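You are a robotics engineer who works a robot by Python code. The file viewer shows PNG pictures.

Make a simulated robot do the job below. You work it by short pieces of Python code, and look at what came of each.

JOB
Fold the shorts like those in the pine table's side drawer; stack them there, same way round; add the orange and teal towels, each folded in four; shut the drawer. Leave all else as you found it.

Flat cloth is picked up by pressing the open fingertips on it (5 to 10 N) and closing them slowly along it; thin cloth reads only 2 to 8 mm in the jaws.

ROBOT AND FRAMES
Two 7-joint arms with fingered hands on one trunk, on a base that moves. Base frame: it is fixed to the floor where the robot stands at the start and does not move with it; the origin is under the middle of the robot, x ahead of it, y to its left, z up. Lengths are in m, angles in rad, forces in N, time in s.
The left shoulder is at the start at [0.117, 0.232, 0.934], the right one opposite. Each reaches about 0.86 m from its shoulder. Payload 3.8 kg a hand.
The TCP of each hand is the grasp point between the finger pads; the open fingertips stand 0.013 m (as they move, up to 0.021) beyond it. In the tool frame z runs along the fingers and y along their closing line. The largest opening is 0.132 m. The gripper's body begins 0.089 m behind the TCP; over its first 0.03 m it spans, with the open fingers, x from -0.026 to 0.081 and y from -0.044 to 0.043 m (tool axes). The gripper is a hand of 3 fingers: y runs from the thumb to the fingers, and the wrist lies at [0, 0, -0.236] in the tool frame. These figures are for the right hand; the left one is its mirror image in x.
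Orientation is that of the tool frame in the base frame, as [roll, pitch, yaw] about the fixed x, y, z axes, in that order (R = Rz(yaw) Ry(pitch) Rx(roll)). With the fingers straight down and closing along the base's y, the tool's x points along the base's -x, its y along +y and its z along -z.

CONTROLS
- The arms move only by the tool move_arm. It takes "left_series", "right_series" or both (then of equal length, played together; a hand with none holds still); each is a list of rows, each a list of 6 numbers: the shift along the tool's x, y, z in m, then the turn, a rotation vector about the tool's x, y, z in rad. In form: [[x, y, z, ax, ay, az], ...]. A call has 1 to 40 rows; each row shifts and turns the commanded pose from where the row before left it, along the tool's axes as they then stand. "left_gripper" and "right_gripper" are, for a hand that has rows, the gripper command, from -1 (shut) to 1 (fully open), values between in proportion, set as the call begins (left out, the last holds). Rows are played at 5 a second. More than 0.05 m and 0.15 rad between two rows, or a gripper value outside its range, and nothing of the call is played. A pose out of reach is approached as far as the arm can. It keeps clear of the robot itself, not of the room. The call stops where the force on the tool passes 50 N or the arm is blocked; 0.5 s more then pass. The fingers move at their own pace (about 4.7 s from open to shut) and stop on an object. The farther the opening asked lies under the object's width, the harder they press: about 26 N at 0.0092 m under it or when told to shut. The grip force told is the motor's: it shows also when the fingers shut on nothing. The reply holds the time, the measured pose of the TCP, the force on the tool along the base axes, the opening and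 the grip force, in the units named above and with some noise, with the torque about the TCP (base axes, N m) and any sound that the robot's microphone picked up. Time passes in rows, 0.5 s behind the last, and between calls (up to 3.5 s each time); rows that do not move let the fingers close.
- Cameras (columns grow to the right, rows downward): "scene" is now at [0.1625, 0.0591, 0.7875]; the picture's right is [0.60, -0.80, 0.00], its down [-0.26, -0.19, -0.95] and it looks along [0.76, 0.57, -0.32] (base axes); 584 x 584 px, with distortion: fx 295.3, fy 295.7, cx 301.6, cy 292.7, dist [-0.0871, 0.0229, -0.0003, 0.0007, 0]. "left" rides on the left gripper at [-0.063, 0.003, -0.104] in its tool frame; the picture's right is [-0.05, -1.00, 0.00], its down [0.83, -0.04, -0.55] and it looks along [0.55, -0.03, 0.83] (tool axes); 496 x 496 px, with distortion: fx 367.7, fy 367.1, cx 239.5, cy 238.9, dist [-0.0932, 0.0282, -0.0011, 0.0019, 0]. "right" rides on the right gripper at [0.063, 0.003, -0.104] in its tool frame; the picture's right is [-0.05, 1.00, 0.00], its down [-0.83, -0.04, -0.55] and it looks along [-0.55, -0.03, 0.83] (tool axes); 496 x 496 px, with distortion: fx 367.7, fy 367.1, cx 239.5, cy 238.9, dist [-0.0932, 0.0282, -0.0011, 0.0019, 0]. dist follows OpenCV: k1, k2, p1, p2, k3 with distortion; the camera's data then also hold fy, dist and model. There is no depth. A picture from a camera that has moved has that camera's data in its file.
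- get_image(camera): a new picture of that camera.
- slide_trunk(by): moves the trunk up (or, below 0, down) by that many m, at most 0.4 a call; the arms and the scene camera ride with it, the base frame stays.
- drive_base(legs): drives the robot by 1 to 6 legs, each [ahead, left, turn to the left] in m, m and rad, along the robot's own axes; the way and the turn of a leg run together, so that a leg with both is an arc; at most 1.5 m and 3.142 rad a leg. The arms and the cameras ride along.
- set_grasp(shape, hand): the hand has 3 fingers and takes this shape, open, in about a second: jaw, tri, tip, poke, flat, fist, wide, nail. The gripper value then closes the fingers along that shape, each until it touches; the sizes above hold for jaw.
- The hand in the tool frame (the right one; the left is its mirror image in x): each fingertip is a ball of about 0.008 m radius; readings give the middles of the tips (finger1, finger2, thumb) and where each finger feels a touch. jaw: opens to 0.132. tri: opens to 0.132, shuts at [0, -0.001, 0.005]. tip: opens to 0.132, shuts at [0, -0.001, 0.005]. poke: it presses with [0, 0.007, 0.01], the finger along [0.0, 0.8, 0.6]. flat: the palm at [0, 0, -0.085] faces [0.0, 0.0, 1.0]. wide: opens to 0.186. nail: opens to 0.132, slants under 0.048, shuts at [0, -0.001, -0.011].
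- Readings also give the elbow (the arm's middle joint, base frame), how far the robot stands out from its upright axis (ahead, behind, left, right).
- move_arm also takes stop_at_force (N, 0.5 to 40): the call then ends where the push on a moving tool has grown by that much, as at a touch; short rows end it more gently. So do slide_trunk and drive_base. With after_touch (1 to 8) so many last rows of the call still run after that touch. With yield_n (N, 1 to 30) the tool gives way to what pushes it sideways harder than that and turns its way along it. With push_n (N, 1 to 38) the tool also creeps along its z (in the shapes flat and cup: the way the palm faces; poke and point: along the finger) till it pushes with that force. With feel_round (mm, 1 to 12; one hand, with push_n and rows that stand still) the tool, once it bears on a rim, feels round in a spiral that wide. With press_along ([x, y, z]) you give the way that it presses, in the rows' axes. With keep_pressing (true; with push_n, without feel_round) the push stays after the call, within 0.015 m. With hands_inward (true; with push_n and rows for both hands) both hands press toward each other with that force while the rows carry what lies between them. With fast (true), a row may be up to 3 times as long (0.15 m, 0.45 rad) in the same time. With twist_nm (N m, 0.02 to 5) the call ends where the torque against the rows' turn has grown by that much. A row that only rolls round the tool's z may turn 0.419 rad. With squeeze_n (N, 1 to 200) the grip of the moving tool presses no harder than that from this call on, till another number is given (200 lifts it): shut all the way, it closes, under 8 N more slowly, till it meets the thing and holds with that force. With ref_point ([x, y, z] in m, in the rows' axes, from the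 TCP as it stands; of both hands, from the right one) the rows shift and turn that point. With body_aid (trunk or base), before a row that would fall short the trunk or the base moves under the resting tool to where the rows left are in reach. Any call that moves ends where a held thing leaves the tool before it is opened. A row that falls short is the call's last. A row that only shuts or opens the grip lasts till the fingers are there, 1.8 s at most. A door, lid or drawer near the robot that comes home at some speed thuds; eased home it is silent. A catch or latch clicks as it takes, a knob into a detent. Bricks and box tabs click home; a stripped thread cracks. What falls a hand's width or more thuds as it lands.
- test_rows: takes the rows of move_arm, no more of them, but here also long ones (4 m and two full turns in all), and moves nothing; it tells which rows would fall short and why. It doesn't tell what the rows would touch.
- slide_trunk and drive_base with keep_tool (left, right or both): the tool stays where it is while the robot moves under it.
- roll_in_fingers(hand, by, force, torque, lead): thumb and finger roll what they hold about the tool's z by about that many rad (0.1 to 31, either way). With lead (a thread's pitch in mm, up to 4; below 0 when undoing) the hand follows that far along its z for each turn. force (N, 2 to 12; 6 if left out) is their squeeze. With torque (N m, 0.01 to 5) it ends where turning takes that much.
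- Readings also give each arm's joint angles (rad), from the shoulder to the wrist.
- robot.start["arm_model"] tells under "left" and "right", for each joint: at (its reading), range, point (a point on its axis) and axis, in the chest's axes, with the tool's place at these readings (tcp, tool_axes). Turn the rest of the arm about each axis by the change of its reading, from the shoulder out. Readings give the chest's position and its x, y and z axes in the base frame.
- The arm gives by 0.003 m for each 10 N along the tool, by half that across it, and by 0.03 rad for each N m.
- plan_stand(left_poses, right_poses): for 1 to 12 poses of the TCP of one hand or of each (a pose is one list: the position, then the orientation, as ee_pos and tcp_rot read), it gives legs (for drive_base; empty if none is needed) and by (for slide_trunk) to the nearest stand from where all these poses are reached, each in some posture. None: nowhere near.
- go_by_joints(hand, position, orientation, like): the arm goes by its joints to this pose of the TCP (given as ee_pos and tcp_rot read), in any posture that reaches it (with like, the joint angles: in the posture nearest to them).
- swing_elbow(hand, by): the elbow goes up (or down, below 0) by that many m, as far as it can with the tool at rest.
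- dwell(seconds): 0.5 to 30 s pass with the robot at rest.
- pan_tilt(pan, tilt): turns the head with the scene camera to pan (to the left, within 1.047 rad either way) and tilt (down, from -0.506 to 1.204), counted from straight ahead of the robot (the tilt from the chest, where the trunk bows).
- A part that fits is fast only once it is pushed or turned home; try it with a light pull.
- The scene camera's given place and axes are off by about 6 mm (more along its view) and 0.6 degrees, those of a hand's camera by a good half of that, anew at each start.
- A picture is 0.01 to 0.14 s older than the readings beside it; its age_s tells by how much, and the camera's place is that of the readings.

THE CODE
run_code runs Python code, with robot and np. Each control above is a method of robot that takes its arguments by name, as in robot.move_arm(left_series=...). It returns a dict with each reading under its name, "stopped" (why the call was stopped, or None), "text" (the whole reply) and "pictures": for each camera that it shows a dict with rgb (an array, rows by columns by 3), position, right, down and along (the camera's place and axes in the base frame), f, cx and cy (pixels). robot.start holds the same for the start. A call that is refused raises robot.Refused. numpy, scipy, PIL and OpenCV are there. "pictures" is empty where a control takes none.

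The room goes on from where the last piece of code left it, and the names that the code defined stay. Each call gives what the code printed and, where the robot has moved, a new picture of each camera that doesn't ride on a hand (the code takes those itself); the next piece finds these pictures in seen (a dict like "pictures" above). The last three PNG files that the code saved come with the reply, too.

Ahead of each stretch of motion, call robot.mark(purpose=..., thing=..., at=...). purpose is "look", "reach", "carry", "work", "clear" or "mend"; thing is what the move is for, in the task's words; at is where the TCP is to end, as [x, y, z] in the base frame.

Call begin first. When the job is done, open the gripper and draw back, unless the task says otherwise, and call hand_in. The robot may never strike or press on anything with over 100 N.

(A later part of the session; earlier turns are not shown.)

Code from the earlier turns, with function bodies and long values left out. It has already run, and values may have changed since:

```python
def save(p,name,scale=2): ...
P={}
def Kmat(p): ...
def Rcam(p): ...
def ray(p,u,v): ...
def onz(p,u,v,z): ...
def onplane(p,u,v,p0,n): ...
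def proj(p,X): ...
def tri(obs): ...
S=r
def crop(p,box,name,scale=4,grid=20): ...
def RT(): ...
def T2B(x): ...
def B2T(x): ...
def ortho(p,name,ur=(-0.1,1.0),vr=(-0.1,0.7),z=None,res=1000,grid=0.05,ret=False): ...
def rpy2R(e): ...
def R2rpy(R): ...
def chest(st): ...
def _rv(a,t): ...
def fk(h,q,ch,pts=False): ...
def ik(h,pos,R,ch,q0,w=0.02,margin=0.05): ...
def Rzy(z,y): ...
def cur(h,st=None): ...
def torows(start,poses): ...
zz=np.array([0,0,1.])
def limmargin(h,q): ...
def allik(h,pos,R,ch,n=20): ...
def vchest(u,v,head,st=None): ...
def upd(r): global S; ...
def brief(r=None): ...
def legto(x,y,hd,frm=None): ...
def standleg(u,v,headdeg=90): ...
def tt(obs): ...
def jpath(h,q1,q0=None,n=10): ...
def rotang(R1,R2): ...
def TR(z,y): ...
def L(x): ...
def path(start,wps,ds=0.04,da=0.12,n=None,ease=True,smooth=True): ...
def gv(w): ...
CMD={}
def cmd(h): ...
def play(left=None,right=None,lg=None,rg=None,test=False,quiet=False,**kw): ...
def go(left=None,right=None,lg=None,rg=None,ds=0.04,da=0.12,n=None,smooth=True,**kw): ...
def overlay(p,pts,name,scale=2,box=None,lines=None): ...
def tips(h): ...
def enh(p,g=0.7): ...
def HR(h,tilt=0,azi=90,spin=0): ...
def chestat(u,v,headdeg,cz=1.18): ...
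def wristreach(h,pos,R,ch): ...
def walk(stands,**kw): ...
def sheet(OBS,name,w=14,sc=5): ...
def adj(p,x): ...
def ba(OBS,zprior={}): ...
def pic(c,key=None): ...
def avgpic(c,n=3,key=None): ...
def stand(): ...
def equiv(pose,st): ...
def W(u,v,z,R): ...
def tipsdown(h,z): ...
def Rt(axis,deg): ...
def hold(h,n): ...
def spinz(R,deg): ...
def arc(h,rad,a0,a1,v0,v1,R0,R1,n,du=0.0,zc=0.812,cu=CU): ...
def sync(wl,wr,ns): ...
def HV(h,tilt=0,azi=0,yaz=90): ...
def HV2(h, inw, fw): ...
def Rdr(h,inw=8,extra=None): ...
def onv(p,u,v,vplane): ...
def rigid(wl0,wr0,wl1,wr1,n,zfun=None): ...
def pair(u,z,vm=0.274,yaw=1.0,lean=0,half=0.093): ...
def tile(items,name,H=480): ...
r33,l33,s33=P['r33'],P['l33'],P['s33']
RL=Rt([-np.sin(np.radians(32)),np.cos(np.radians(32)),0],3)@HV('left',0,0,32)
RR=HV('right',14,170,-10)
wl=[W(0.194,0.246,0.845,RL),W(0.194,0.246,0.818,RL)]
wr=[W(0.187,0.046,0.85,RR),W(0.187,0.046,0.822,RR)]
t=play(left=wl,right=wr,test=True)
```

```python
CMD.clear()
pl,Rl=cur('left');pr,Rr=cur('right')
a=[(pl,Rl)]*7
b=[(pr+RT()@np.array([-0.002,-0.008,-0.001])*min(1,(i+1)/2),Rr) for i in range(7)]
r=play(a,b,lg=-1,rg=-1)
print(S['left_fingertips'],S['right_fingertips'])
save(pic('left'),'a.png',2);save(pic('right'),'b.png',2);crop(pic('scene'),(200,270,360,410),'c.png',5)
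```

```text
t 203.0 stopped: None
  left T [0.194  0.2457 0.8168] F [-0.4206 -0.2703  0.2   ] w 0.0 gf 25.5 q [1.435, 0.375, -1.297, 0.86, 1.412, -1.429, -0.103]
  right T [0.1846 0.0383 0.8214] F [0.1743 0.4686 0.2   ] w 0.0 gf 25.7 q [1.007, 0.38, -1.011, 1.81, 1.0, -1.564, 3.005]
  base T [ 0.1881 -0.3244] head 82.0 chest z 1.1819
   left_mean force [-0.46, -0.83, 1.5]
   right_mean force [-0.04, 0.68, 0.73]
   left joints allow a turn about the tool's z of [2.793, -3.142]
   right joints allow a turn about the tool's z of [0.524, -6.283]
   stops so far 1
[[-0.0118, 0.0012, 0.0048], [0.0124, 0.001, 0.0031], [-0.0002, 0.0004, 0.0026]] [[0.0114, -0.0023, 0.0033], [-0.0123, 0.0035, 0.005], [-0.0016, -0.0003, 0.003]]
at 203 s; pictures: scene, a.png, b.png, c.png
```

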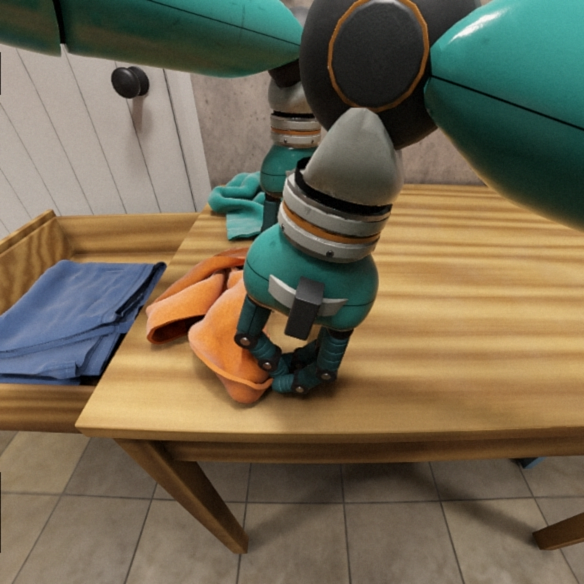

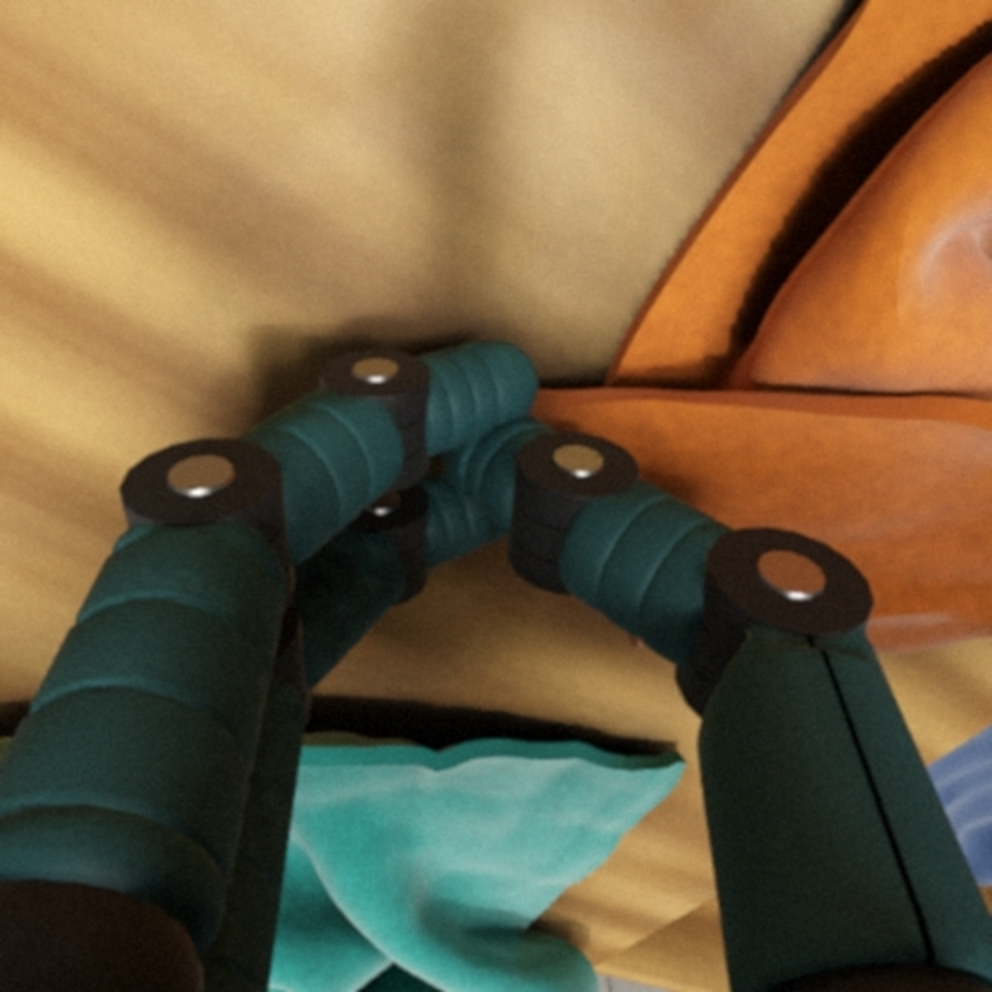

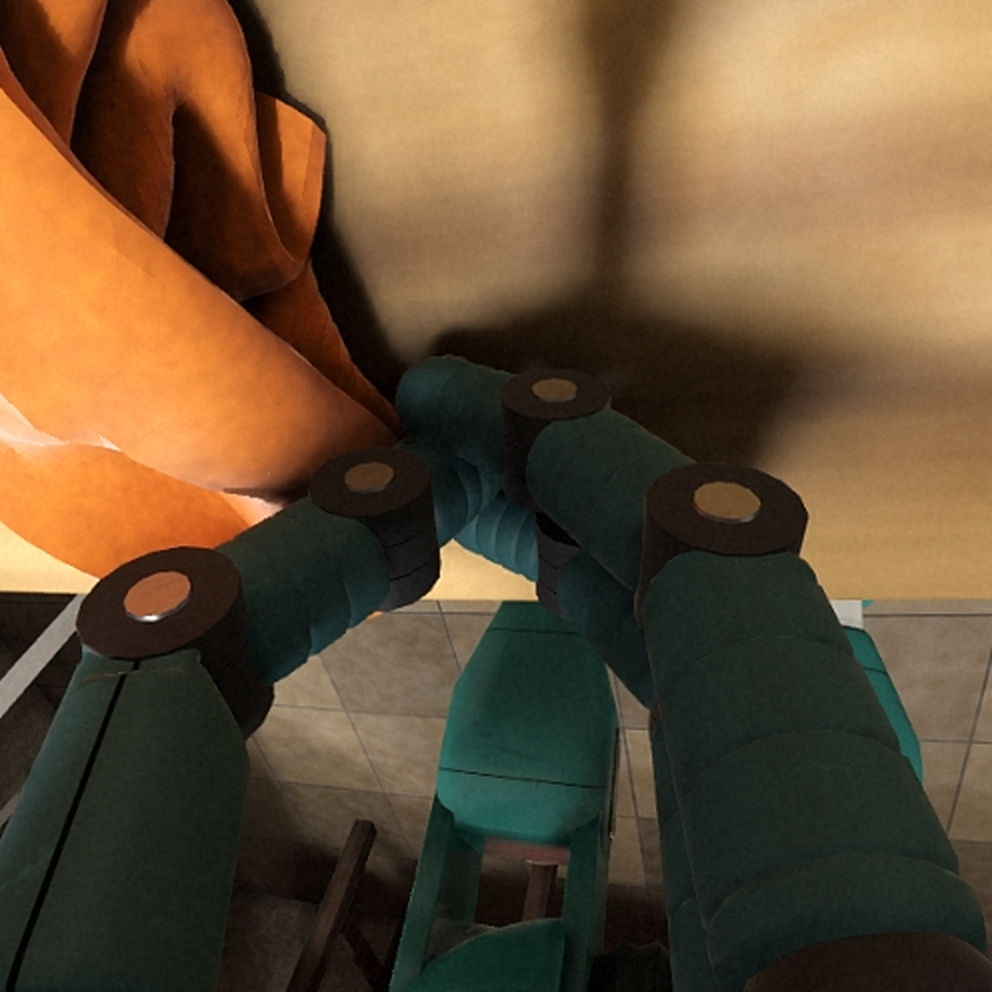

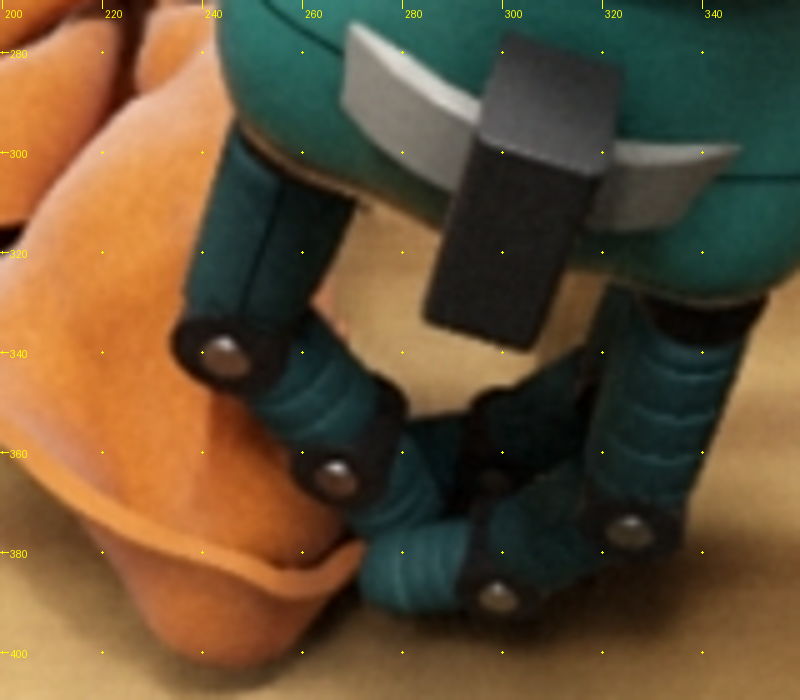

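```python
robot.mark(purpose="mend",thing="orange towel (corners missed, regrip)",at=L(T2B([0.25,0.26,0.815])))
CMD.clear()
pr,Rr=cur('right')
r=go(right=[(pr+zz*0.02,Rr),W(0.215,0.035,0.88,HV('right',16,170,-10))],rg=gv(0.04),n=5,quiet=True)
save(pic('right','r34'),'b.png',2);crop(pic('scene','s34'),(130,200,360,420),'c.png',5);save(pic('left'),'a.png',1)
brief()
```

```text
t 204.6 stopped: None
  left T [0.1939 0.2456 0.8165] F [-0.3617 -0.3989  0.2   ] w 0.0 gf 25.7 q [1.433, 0.374, -1.297, 0.855, 1.412, -1.428, -0.105]
  right T [0.2153 0.0342 0.88  ] F [0.1286 0.0589 0.    ] w 0.0406 gf 0.0 q [0.995, 0.454, -0.857, 1.958, 1.086, -1.693, 3.009]
  base T [ 0.1881 -0.3244] head 82.0 chest z 1.1821
   stops so far 1
   stopped in leg 1 the robot was blocked (the scanner: something stands in the base's way); the commanded pose is now the measured one
   left joints allow a turn about the tool's z of [2.793, -3.142]
   left_mean force [-0.46, -0.83, 1.5]
   right_mean force [-0.04, 0.68, 0.73]
   left_touch [None, [0.0164, 0.0386, 0.0147], None]
   right joints allow a turn about the tool's z of [0.175, -6.109]
   right_touch [None, [-0.0156, 0.0384, 0.0138], None]
at 205 s; pictures: scene, b.png, c.png, a.png
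```

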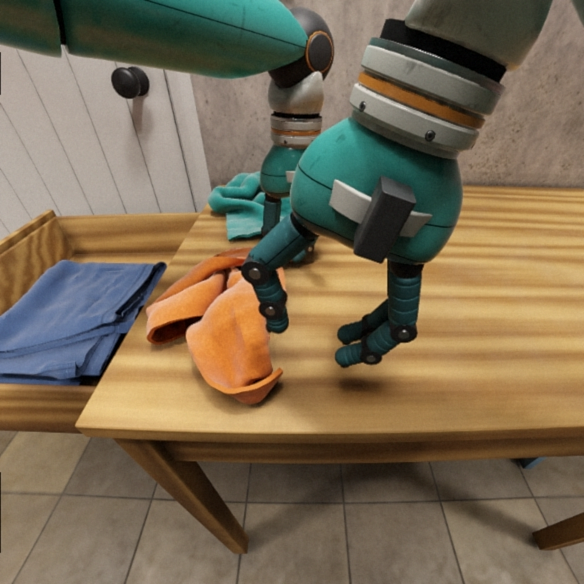

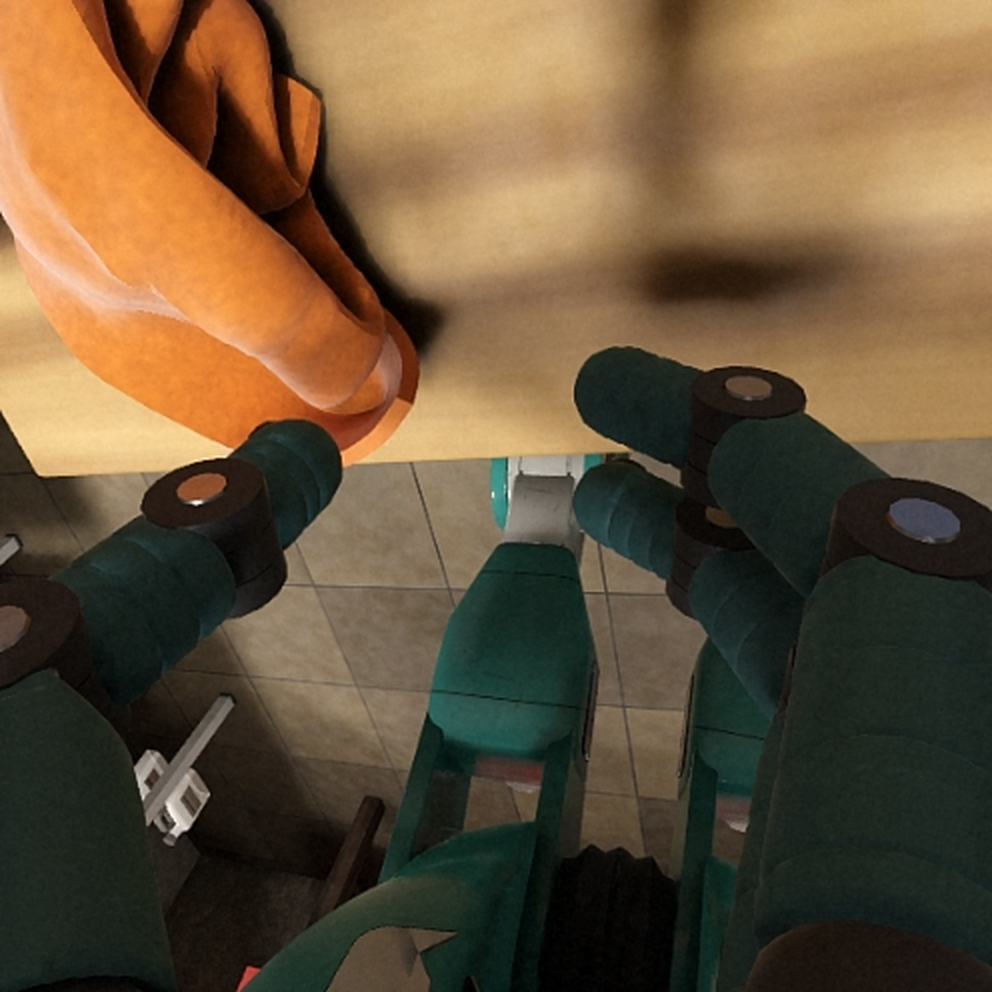

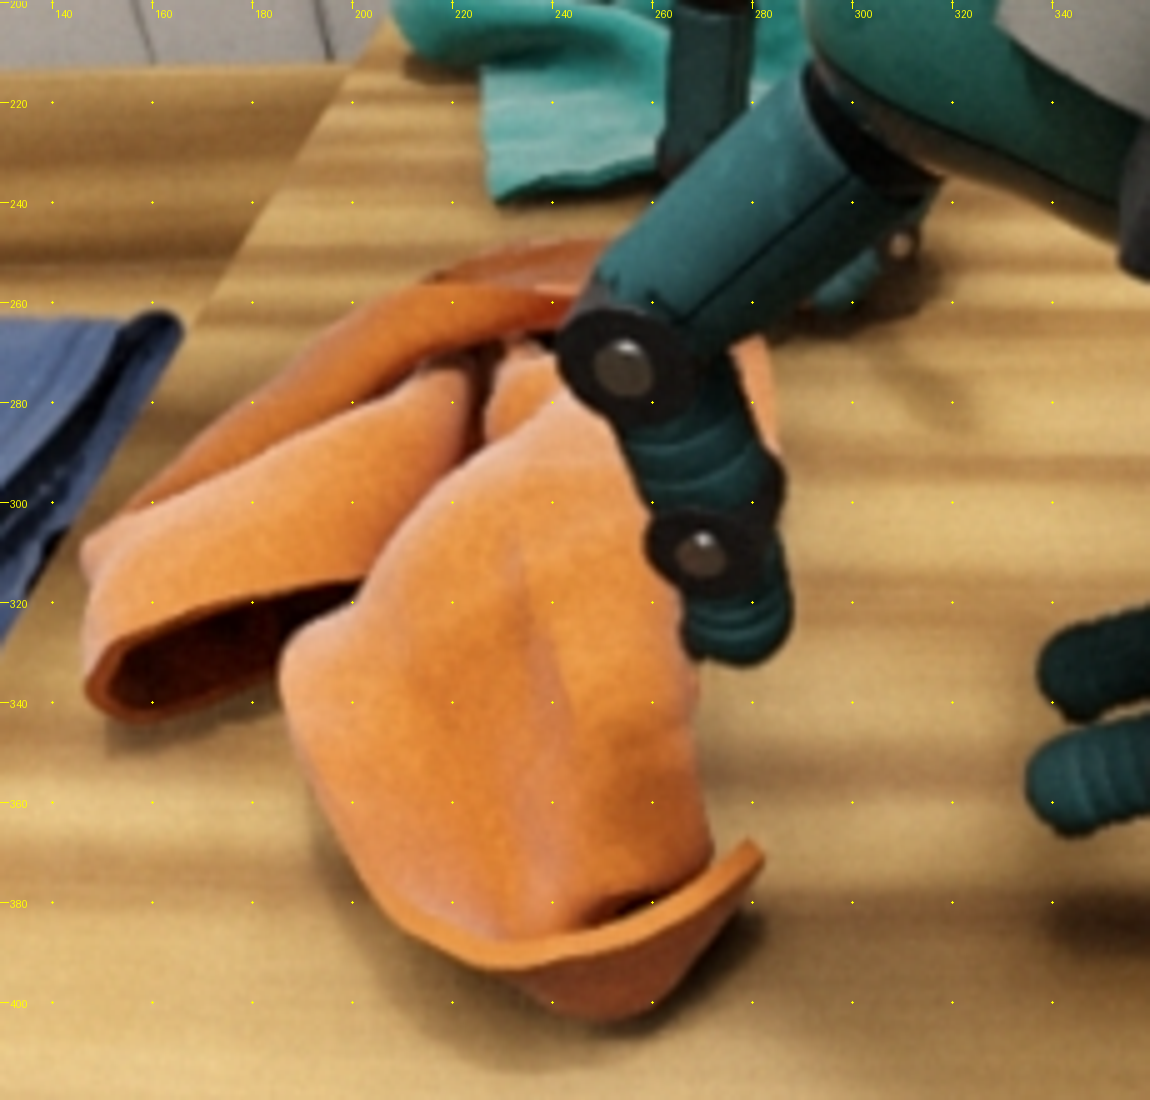

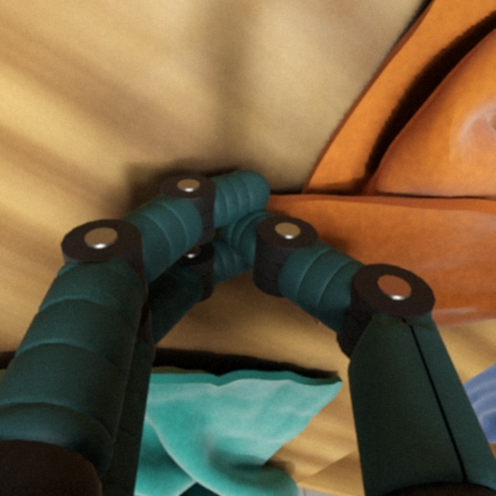

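```python
pl,Rl=cur('left')
d=RT()@np.array([np.cos(0.2),np.sin(0.2),0])
ps=[(pl-d*0.004,Rl)]*3+[(pl+d*(0.008*(i+1)-0.004),Rl) for i in range(7)]
r=play(left=ps,push_n=4)
pl,Rl=cur('left')
save(pic('left'),'a.png',1)
r=go(left=[(pl+zz*0.03-d*0.015,Rl)],lg=gv(0.038),n=5,quiet=True);brief(r)
overlay(avgpic('left',2,'l35'),tipsdown('left',0.802),'b.png')
```

```text
t 207.1 stopped: None
  left T [0.2442 0.2561 0.8114] F [-1.7653 -0.7305  3.4   ] w 0.0 gf 26.1 q [1.52, 0.045, -1.264, 0.286, 1.419, -1.4, -0.335]
  right T [0.2156 0.0341 0.8799] F [0.2223 0.024  0.1   ] w 0.0406 gf 0.1 q [0.997, 0.454, -0.857, 1.957, 1.086, -1.693, 3.009]
  base T [ 0.1881 -0.3244] head 82.0 chest z 1.182
   left joints allow a turn about the tool's z of [2.618, -3.316]
   stops so far 1
t 208.5 stopped: None
  left T [0.2293 0.2531 0.8401] F [-0.1983 -0.2463  0.1   ] w 0.0381 gf 0.1 q [1.501, 0.244, -1.255, 0.661, 1.407, -1.468, -0.164]
  right T [0.2155 0.0344 0.88  ] F [0.0349 0.0937 0.1   ] w 0.0406 gf 0.1 q [0.997, 0.454, -0.857, 1.958, 1.086, -1.693, 3.009]
  base T [ 0.1881 -0.3244] head 82.0 chest z 1.182
   left joints allow a turn about the tool's z of [2.793, -3.142]
   stops so far 1
at 208 s; pictures: scene, a.png, b.png
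```

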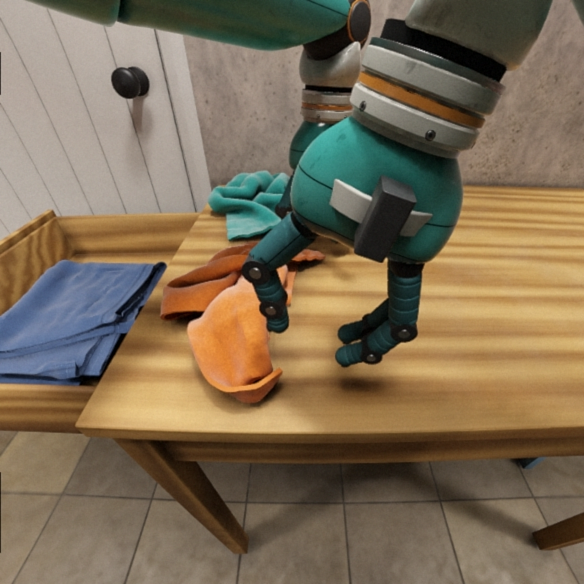

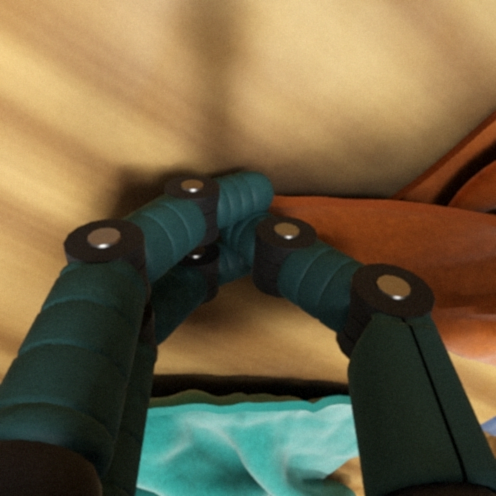

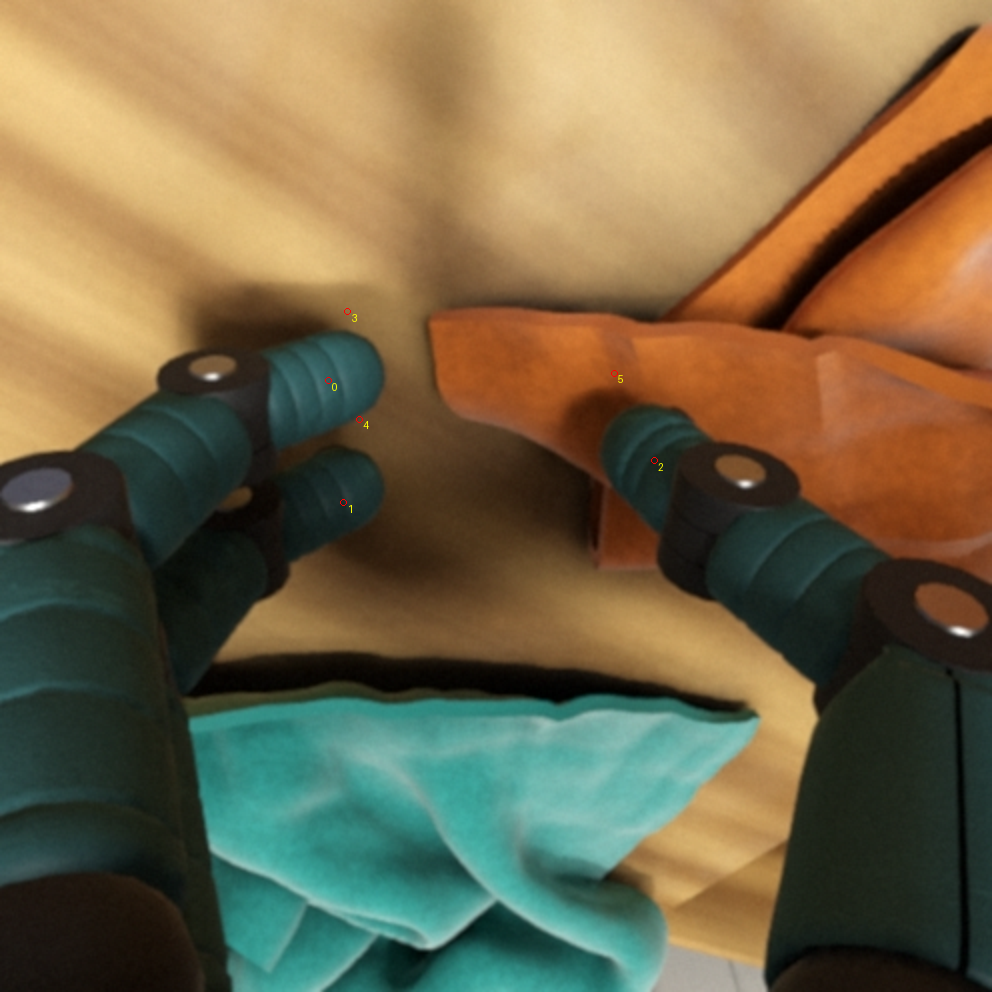

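```python
pl,Rl=cmd('left');g=B2T(pl)
r=go(left=[W(g[0]-0.001,g[1]-0.002,0.817,Rl)],n=2,quiet=True)
r=play(left=hold('left',4),push_n=6);print(B2T(tips('left')))
save(pic('left'),'a.png',1)
r=play(left=hold('left',9),push_n=6,lg=-1);print(S['left_fingertips'])
save(pic('left'),'b.png',2)
```

```text
t 210.3 stopped: None
  left T [0.2284 0.2508 0.8172] F [-0.5755  0.7475  5.7   ] w 0.0371 gf 0.0 q [1.473, 0.209, -1.258, 0.607, 1.386, -1.436, -0.19]
  right T [0.2154 0.0343 0.8796] F [ 0.316  -0.0108  0.    ] w 0.0406 gf 0.0 q [0.995, 0.454, -0.857, 1.957, 1.086, -1.693, 3.009]
  base T [ 0.1881 -0.3244] head 82.0 chest z 1.182
   left_mean force [-0.8, 0.22, 5.7]
   right_mean force [0.25, 0.15, 0.12]
   left joints allow a turn about the tool's z of [2.793, -3.142]
   stops so far 1
[[0.2584 0.2551 0.8102]
 [0.2443 0.2753 0.8104]
 [0.2052 0.2367 0.8153]]
t 214.2 stopped: None
  left T [0.2286 0.251  0.8111] F [-1.0984 -0.6584  6.5   ] w 0.0003 gf 26.5 q [1.466, 0.197, -1.255, 0.581, 1.384, -1.424, -0.204]
  right T [0.2154 0.0339 0.8798] F [0.1286 0.0589 0.3   ] w 0.0406 gf 0.0 q [0.995, 0.454, -0.857, 1.957, 1.086, -1.693, 3.009]
  base T [ 0.1881 -0.3244] head 82.0 chest z 1.182
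   left_mean force [-0.38, -0.59, 3.85]
   right_mean force [0.1, 0.13, 0.28]
   left joints allow a turn about the tool's z of [2.793, -3.142]
   stops so far 1
[[-0.0121, -0.0081, 0.0002], [0.0124, -0.0091, 0.0013], [-0.0003, -0.0082, 0.0007]]
at 214 s; pictures: scene, a.png, b.png
```

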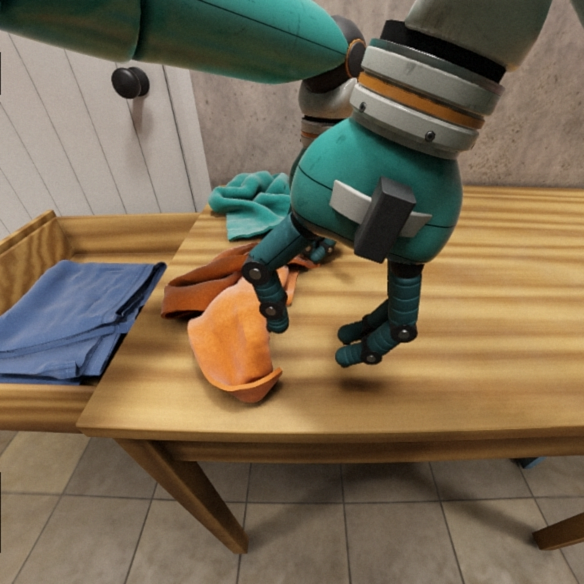

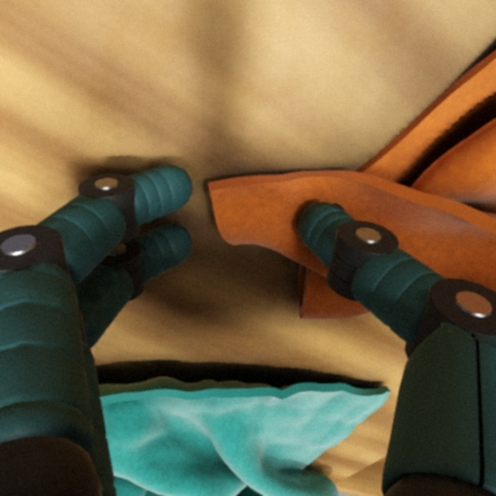

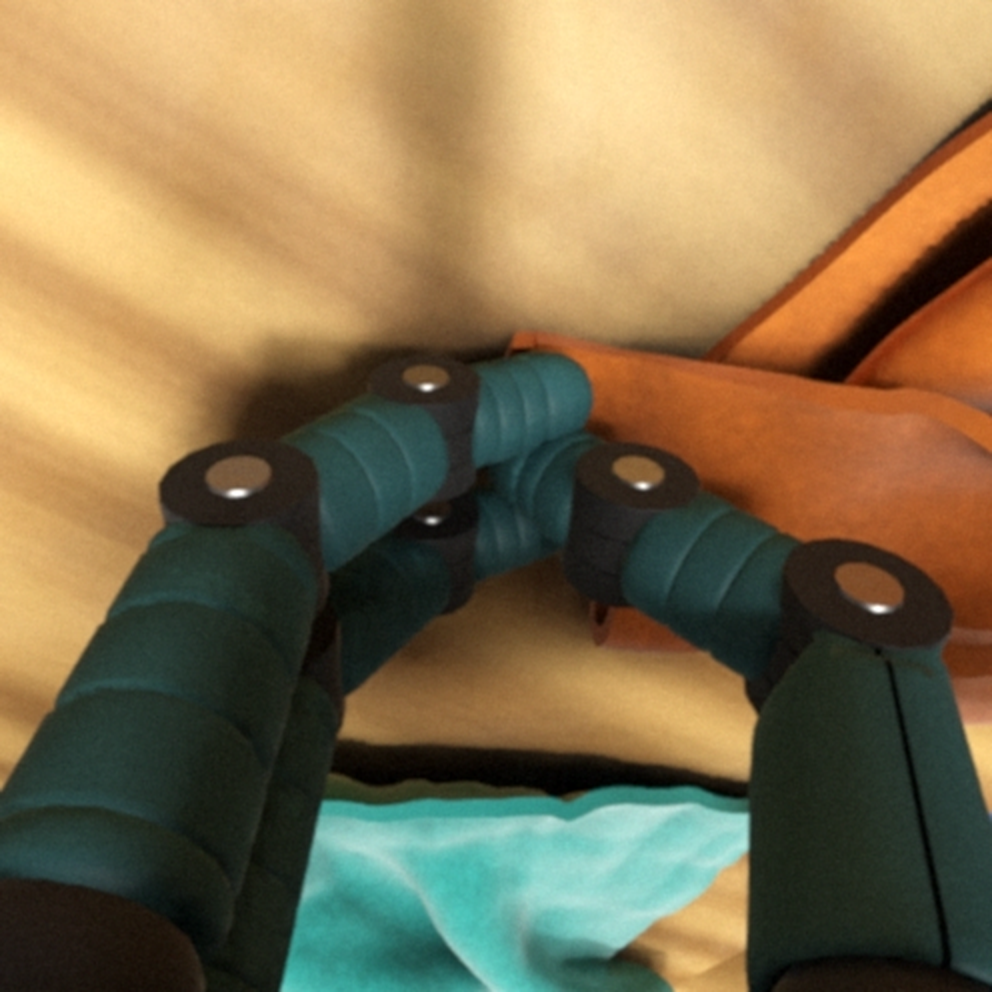

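```python
r=go(right=[W(0.42,0.03,0.93,HV('right',20,150,30))],quiet=True)
pl,Rl=cur('left')
d=RT()@np.array([np.cos(-0.45),np.sin(-0.45),0])
r=play(left=[(pl+d*(0.008*(i+1)),Rl) for i in range(7)],push_n=5)
pl,Rl=cur('left');g=B2T(pl)
RL=HV('left',0,0,100)
ps=path(cur('left'),[(pl+zz*0.025,Rl),W(g[0]-0.012,g[1],0.85,RL)],ds=0.02,da=0.2)
r=play(left=ps,lg=gv(0.045),fast=True)
overlay(avgpic('left',2,'l36'),tipsdown('left',0.802),'b.png');crop(pic('scene','s36'),(130,180,400,420),'c.png',4)
```

```text
t 218.0 stopped: None
  left T [0.2781 0.227  0.811 ] F [-2.4238  0.3679  6.    ] w 0.0003 gf 26.3 q [1.496, 0.065, -1.244, 0.485, 1.365, -1.426, -0.164]
  right T [0.4195 0.029  0.9304] F [0.2572 0.1177 0.3   ] w 0.0406 gf 0.1 q [0.768, 1.089, -0.541, 2.203, 1.379, -1.504, 1.988]
  base T [ 0.1881 -0.3244] head 82.0 chest z 1.182
   left joints allow a turn about the tool's z of [2.793, -3.142]
   stops so far 1
t 220.4 stopped: None
  left T [0.2669 0.2263 0.8476] F [-0.3269 -0.3052  0.1   ] w 0.0442 gf 0.1 q [1.457, 0.251, -1.161, 0.843, 1.307, -1.485, 1.171]
  right T [0.4196 0.0294 0.9303] F [0.0349 0.0937 0.5   ] w 0.0406 gf 0.1 q [0.766, 1.087, -0.541, 2.203, 1.379, -1.504, 1.986]
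  base T [ 0.1881 -0.3244] head 82.0 chest z 1.1822
   left joints allow a turn about the tool's z of [4.189, -1.92]
   stops so far 1
at 220 s; pictures: scene, b.png, c.png
```

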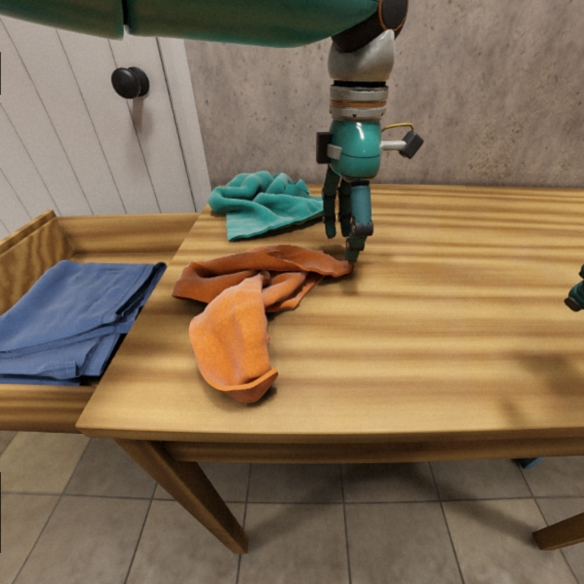

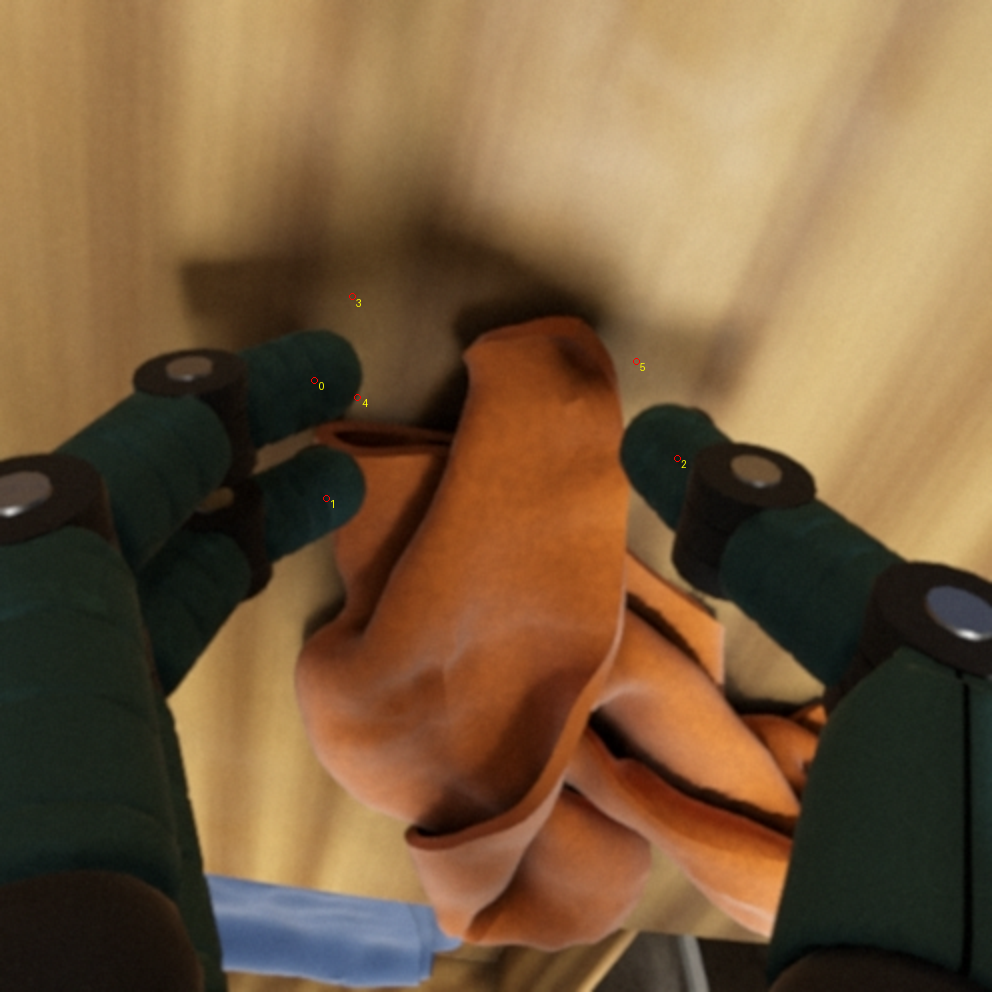

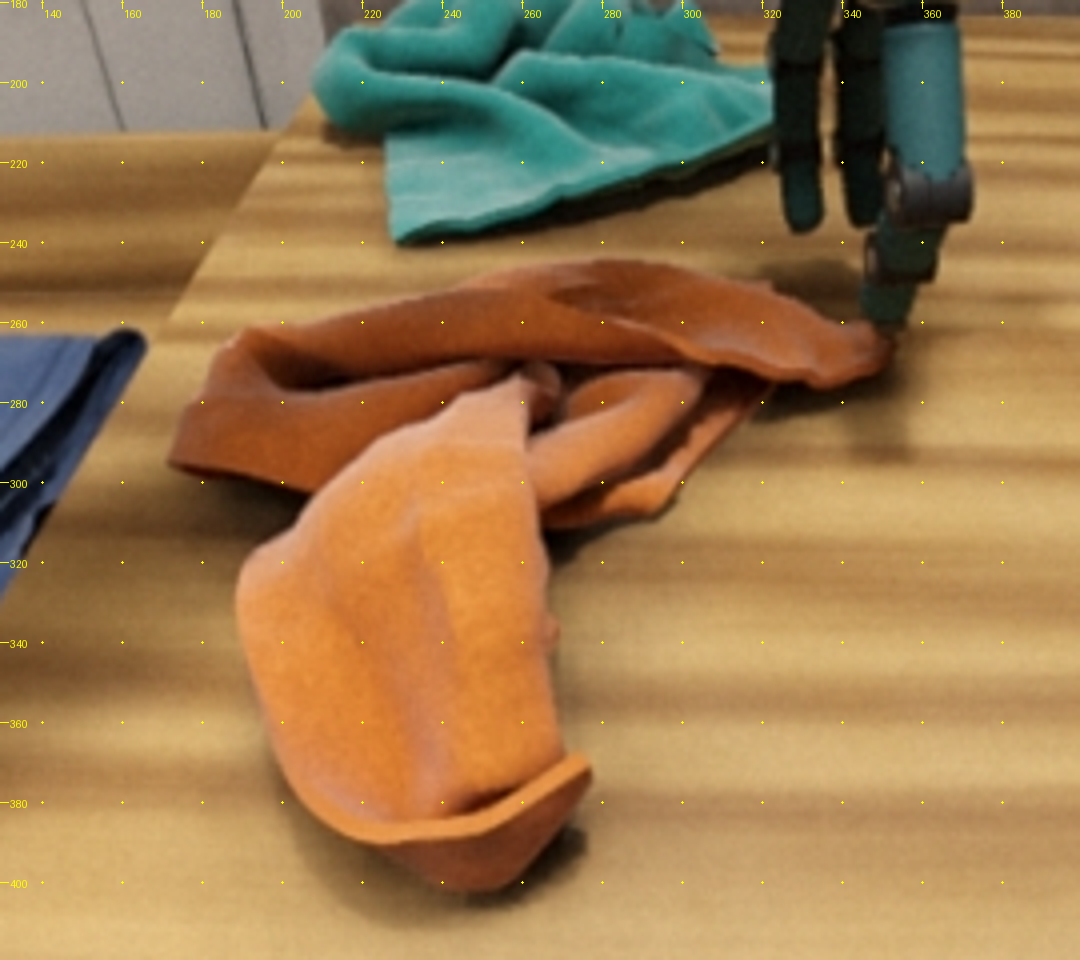

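```python
ortho(P['l36'],'o1.png',ur=(0.14,0.32),vr=(0.15,0.30),z=0.808,res=6000,grid=0.02)
print(B2T(tips('left')))
```

```text
[[0.2737 0.2576 0.8425]
 [0.2504 0.2531 0.8424]
 [0.2732 0.1945 0.8431]]
at 220 s; pictures: o1.png
```

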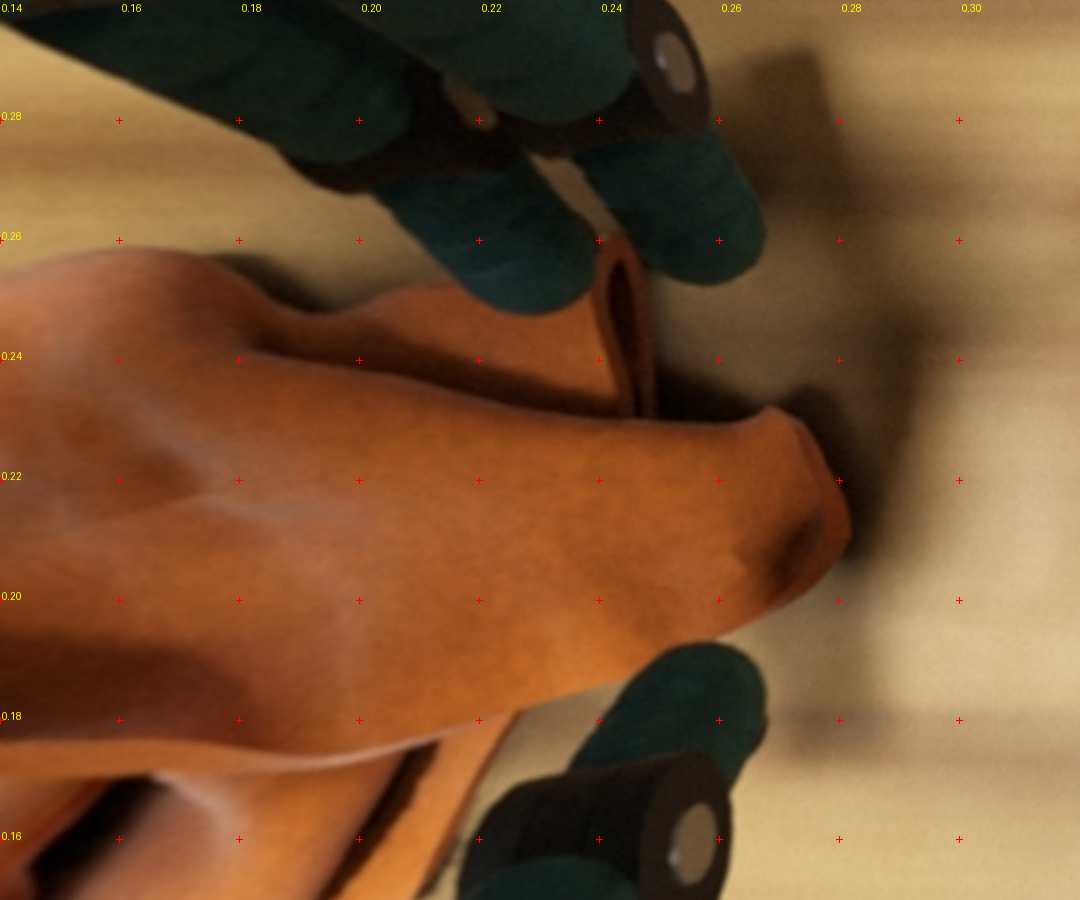

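```python
RL=HV('left',0,0,68)
r=go(left=[W(0.260,0.207,0.835,RL),W(0.260,0.207,0.815,RL)],n=6,quiet=True)
r=play(left=hold('left',4),push_n=8);print(B2T(tips('left')))
save(pic('left'),'a.png',2)
```

```text
t 222.9 stopped: None
  left T [0.262  0.2064 0.8113] F [-1.3339 -0.1441  9.6   ] w 0.0454 gf 0.1 q [1.4, 0.279, -1.229, 0.939, 1.311, -1.421, 0.679]
  right T [0.4194 0.0288 0.9294] F [0.1634 0.1526 0.4   ] w 0.0406 gf 0.1 q [0.766, 1.087, -0.543, 2.201, 1.379, -1.504, 1.986]
  base T [ 0.1881 -0.3244] head 82.0 chest z 1.1822
   left_mean force [-0.51, -0.57, 6.75]
   left_touch [[-0.0118, 0.0295, 0.014], [0.0105, 0.0304, 0.0139], [-0.0014, -0.0359, 0.0145]]
   right_mean force [0.03, 0.14, 0.44]
   left joints allow a turn about the tool's z of [3.665, -2.443]
   stops so far 1
[[0.2844 0.2294 0.8062]
 [0.2623 0.238  0.8061]
 [0.25   0.1761 0.8076]]
at 223 s; pictures: scene, a.png
```

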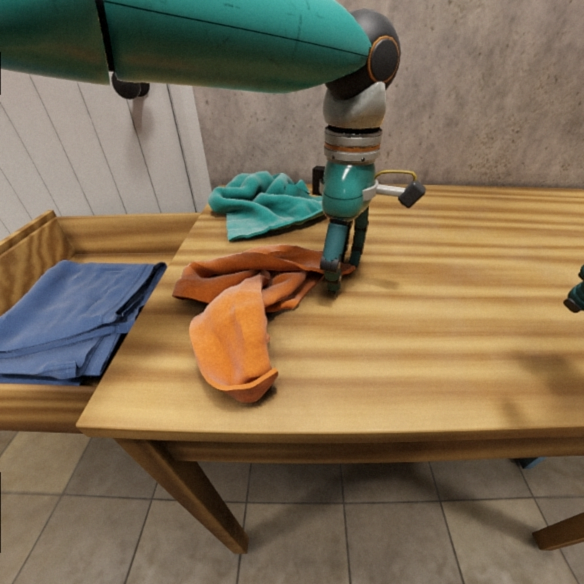

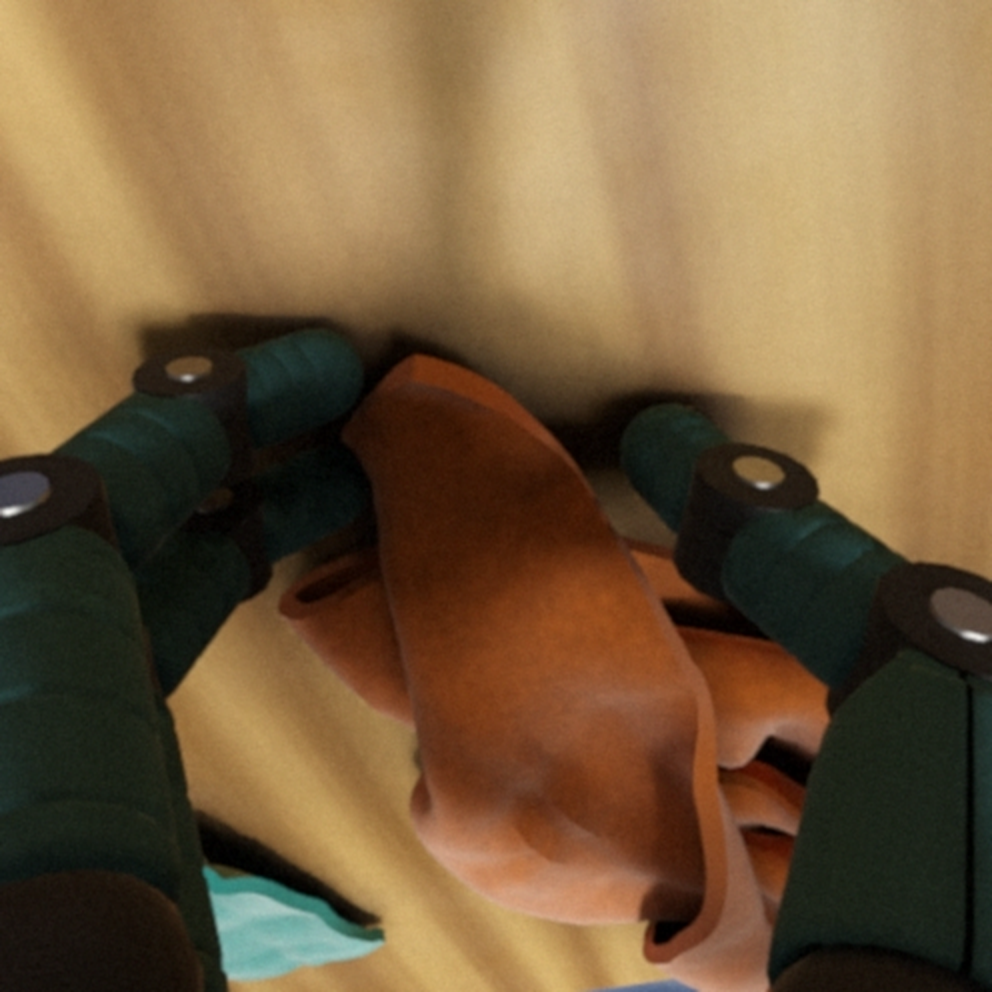

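```python
r=play(left=hold('left',11),push_n=7,lg=-1);print(S['left_fingertips'])
save(pic('left'),'a.png',2);crop(pic('scene'),(270,210,400,320),'c.png',7)
```

```text
t 227.9 stopped: None
  left T [0.2623 0.2059 0.8116] F [-1.1201 -1.2905  6.4   ] w 0.0 gf 25.9 q [1.398, 0.283, -1.227, 0.949, 1.306, -1.422, 0.686]
  right T [0.4198 0.029  0.9303] F [ 0.316  -0.0108  0.4   ] w 0.0406 gf 0.2 q [0.768, 1.089, -0.541, 2.203, 1.379, -1.504, 1.986]
  base T [ 0.1881 -0.3244] head 82.0 chest z 1.1821
   left_mean force [-0.48, -1.54, 6.2]
   left_touch [None, [0.0104, 0.0004, 0.0144], [-0.0007, -0.0122, 0.014]]
   right_mean force [0.33, 0.22, 0.4]
   left joints allow a turn about the tool's z of [3.665, -2.443]
   stops so far 1
[[-0.012, 0.0018, 0.0046], [0.0115, 0.0004, 0.0048], [0.0002, -0.0105, 0.0042]]
at 228 s; pictures: scene, a.png, c.png
```

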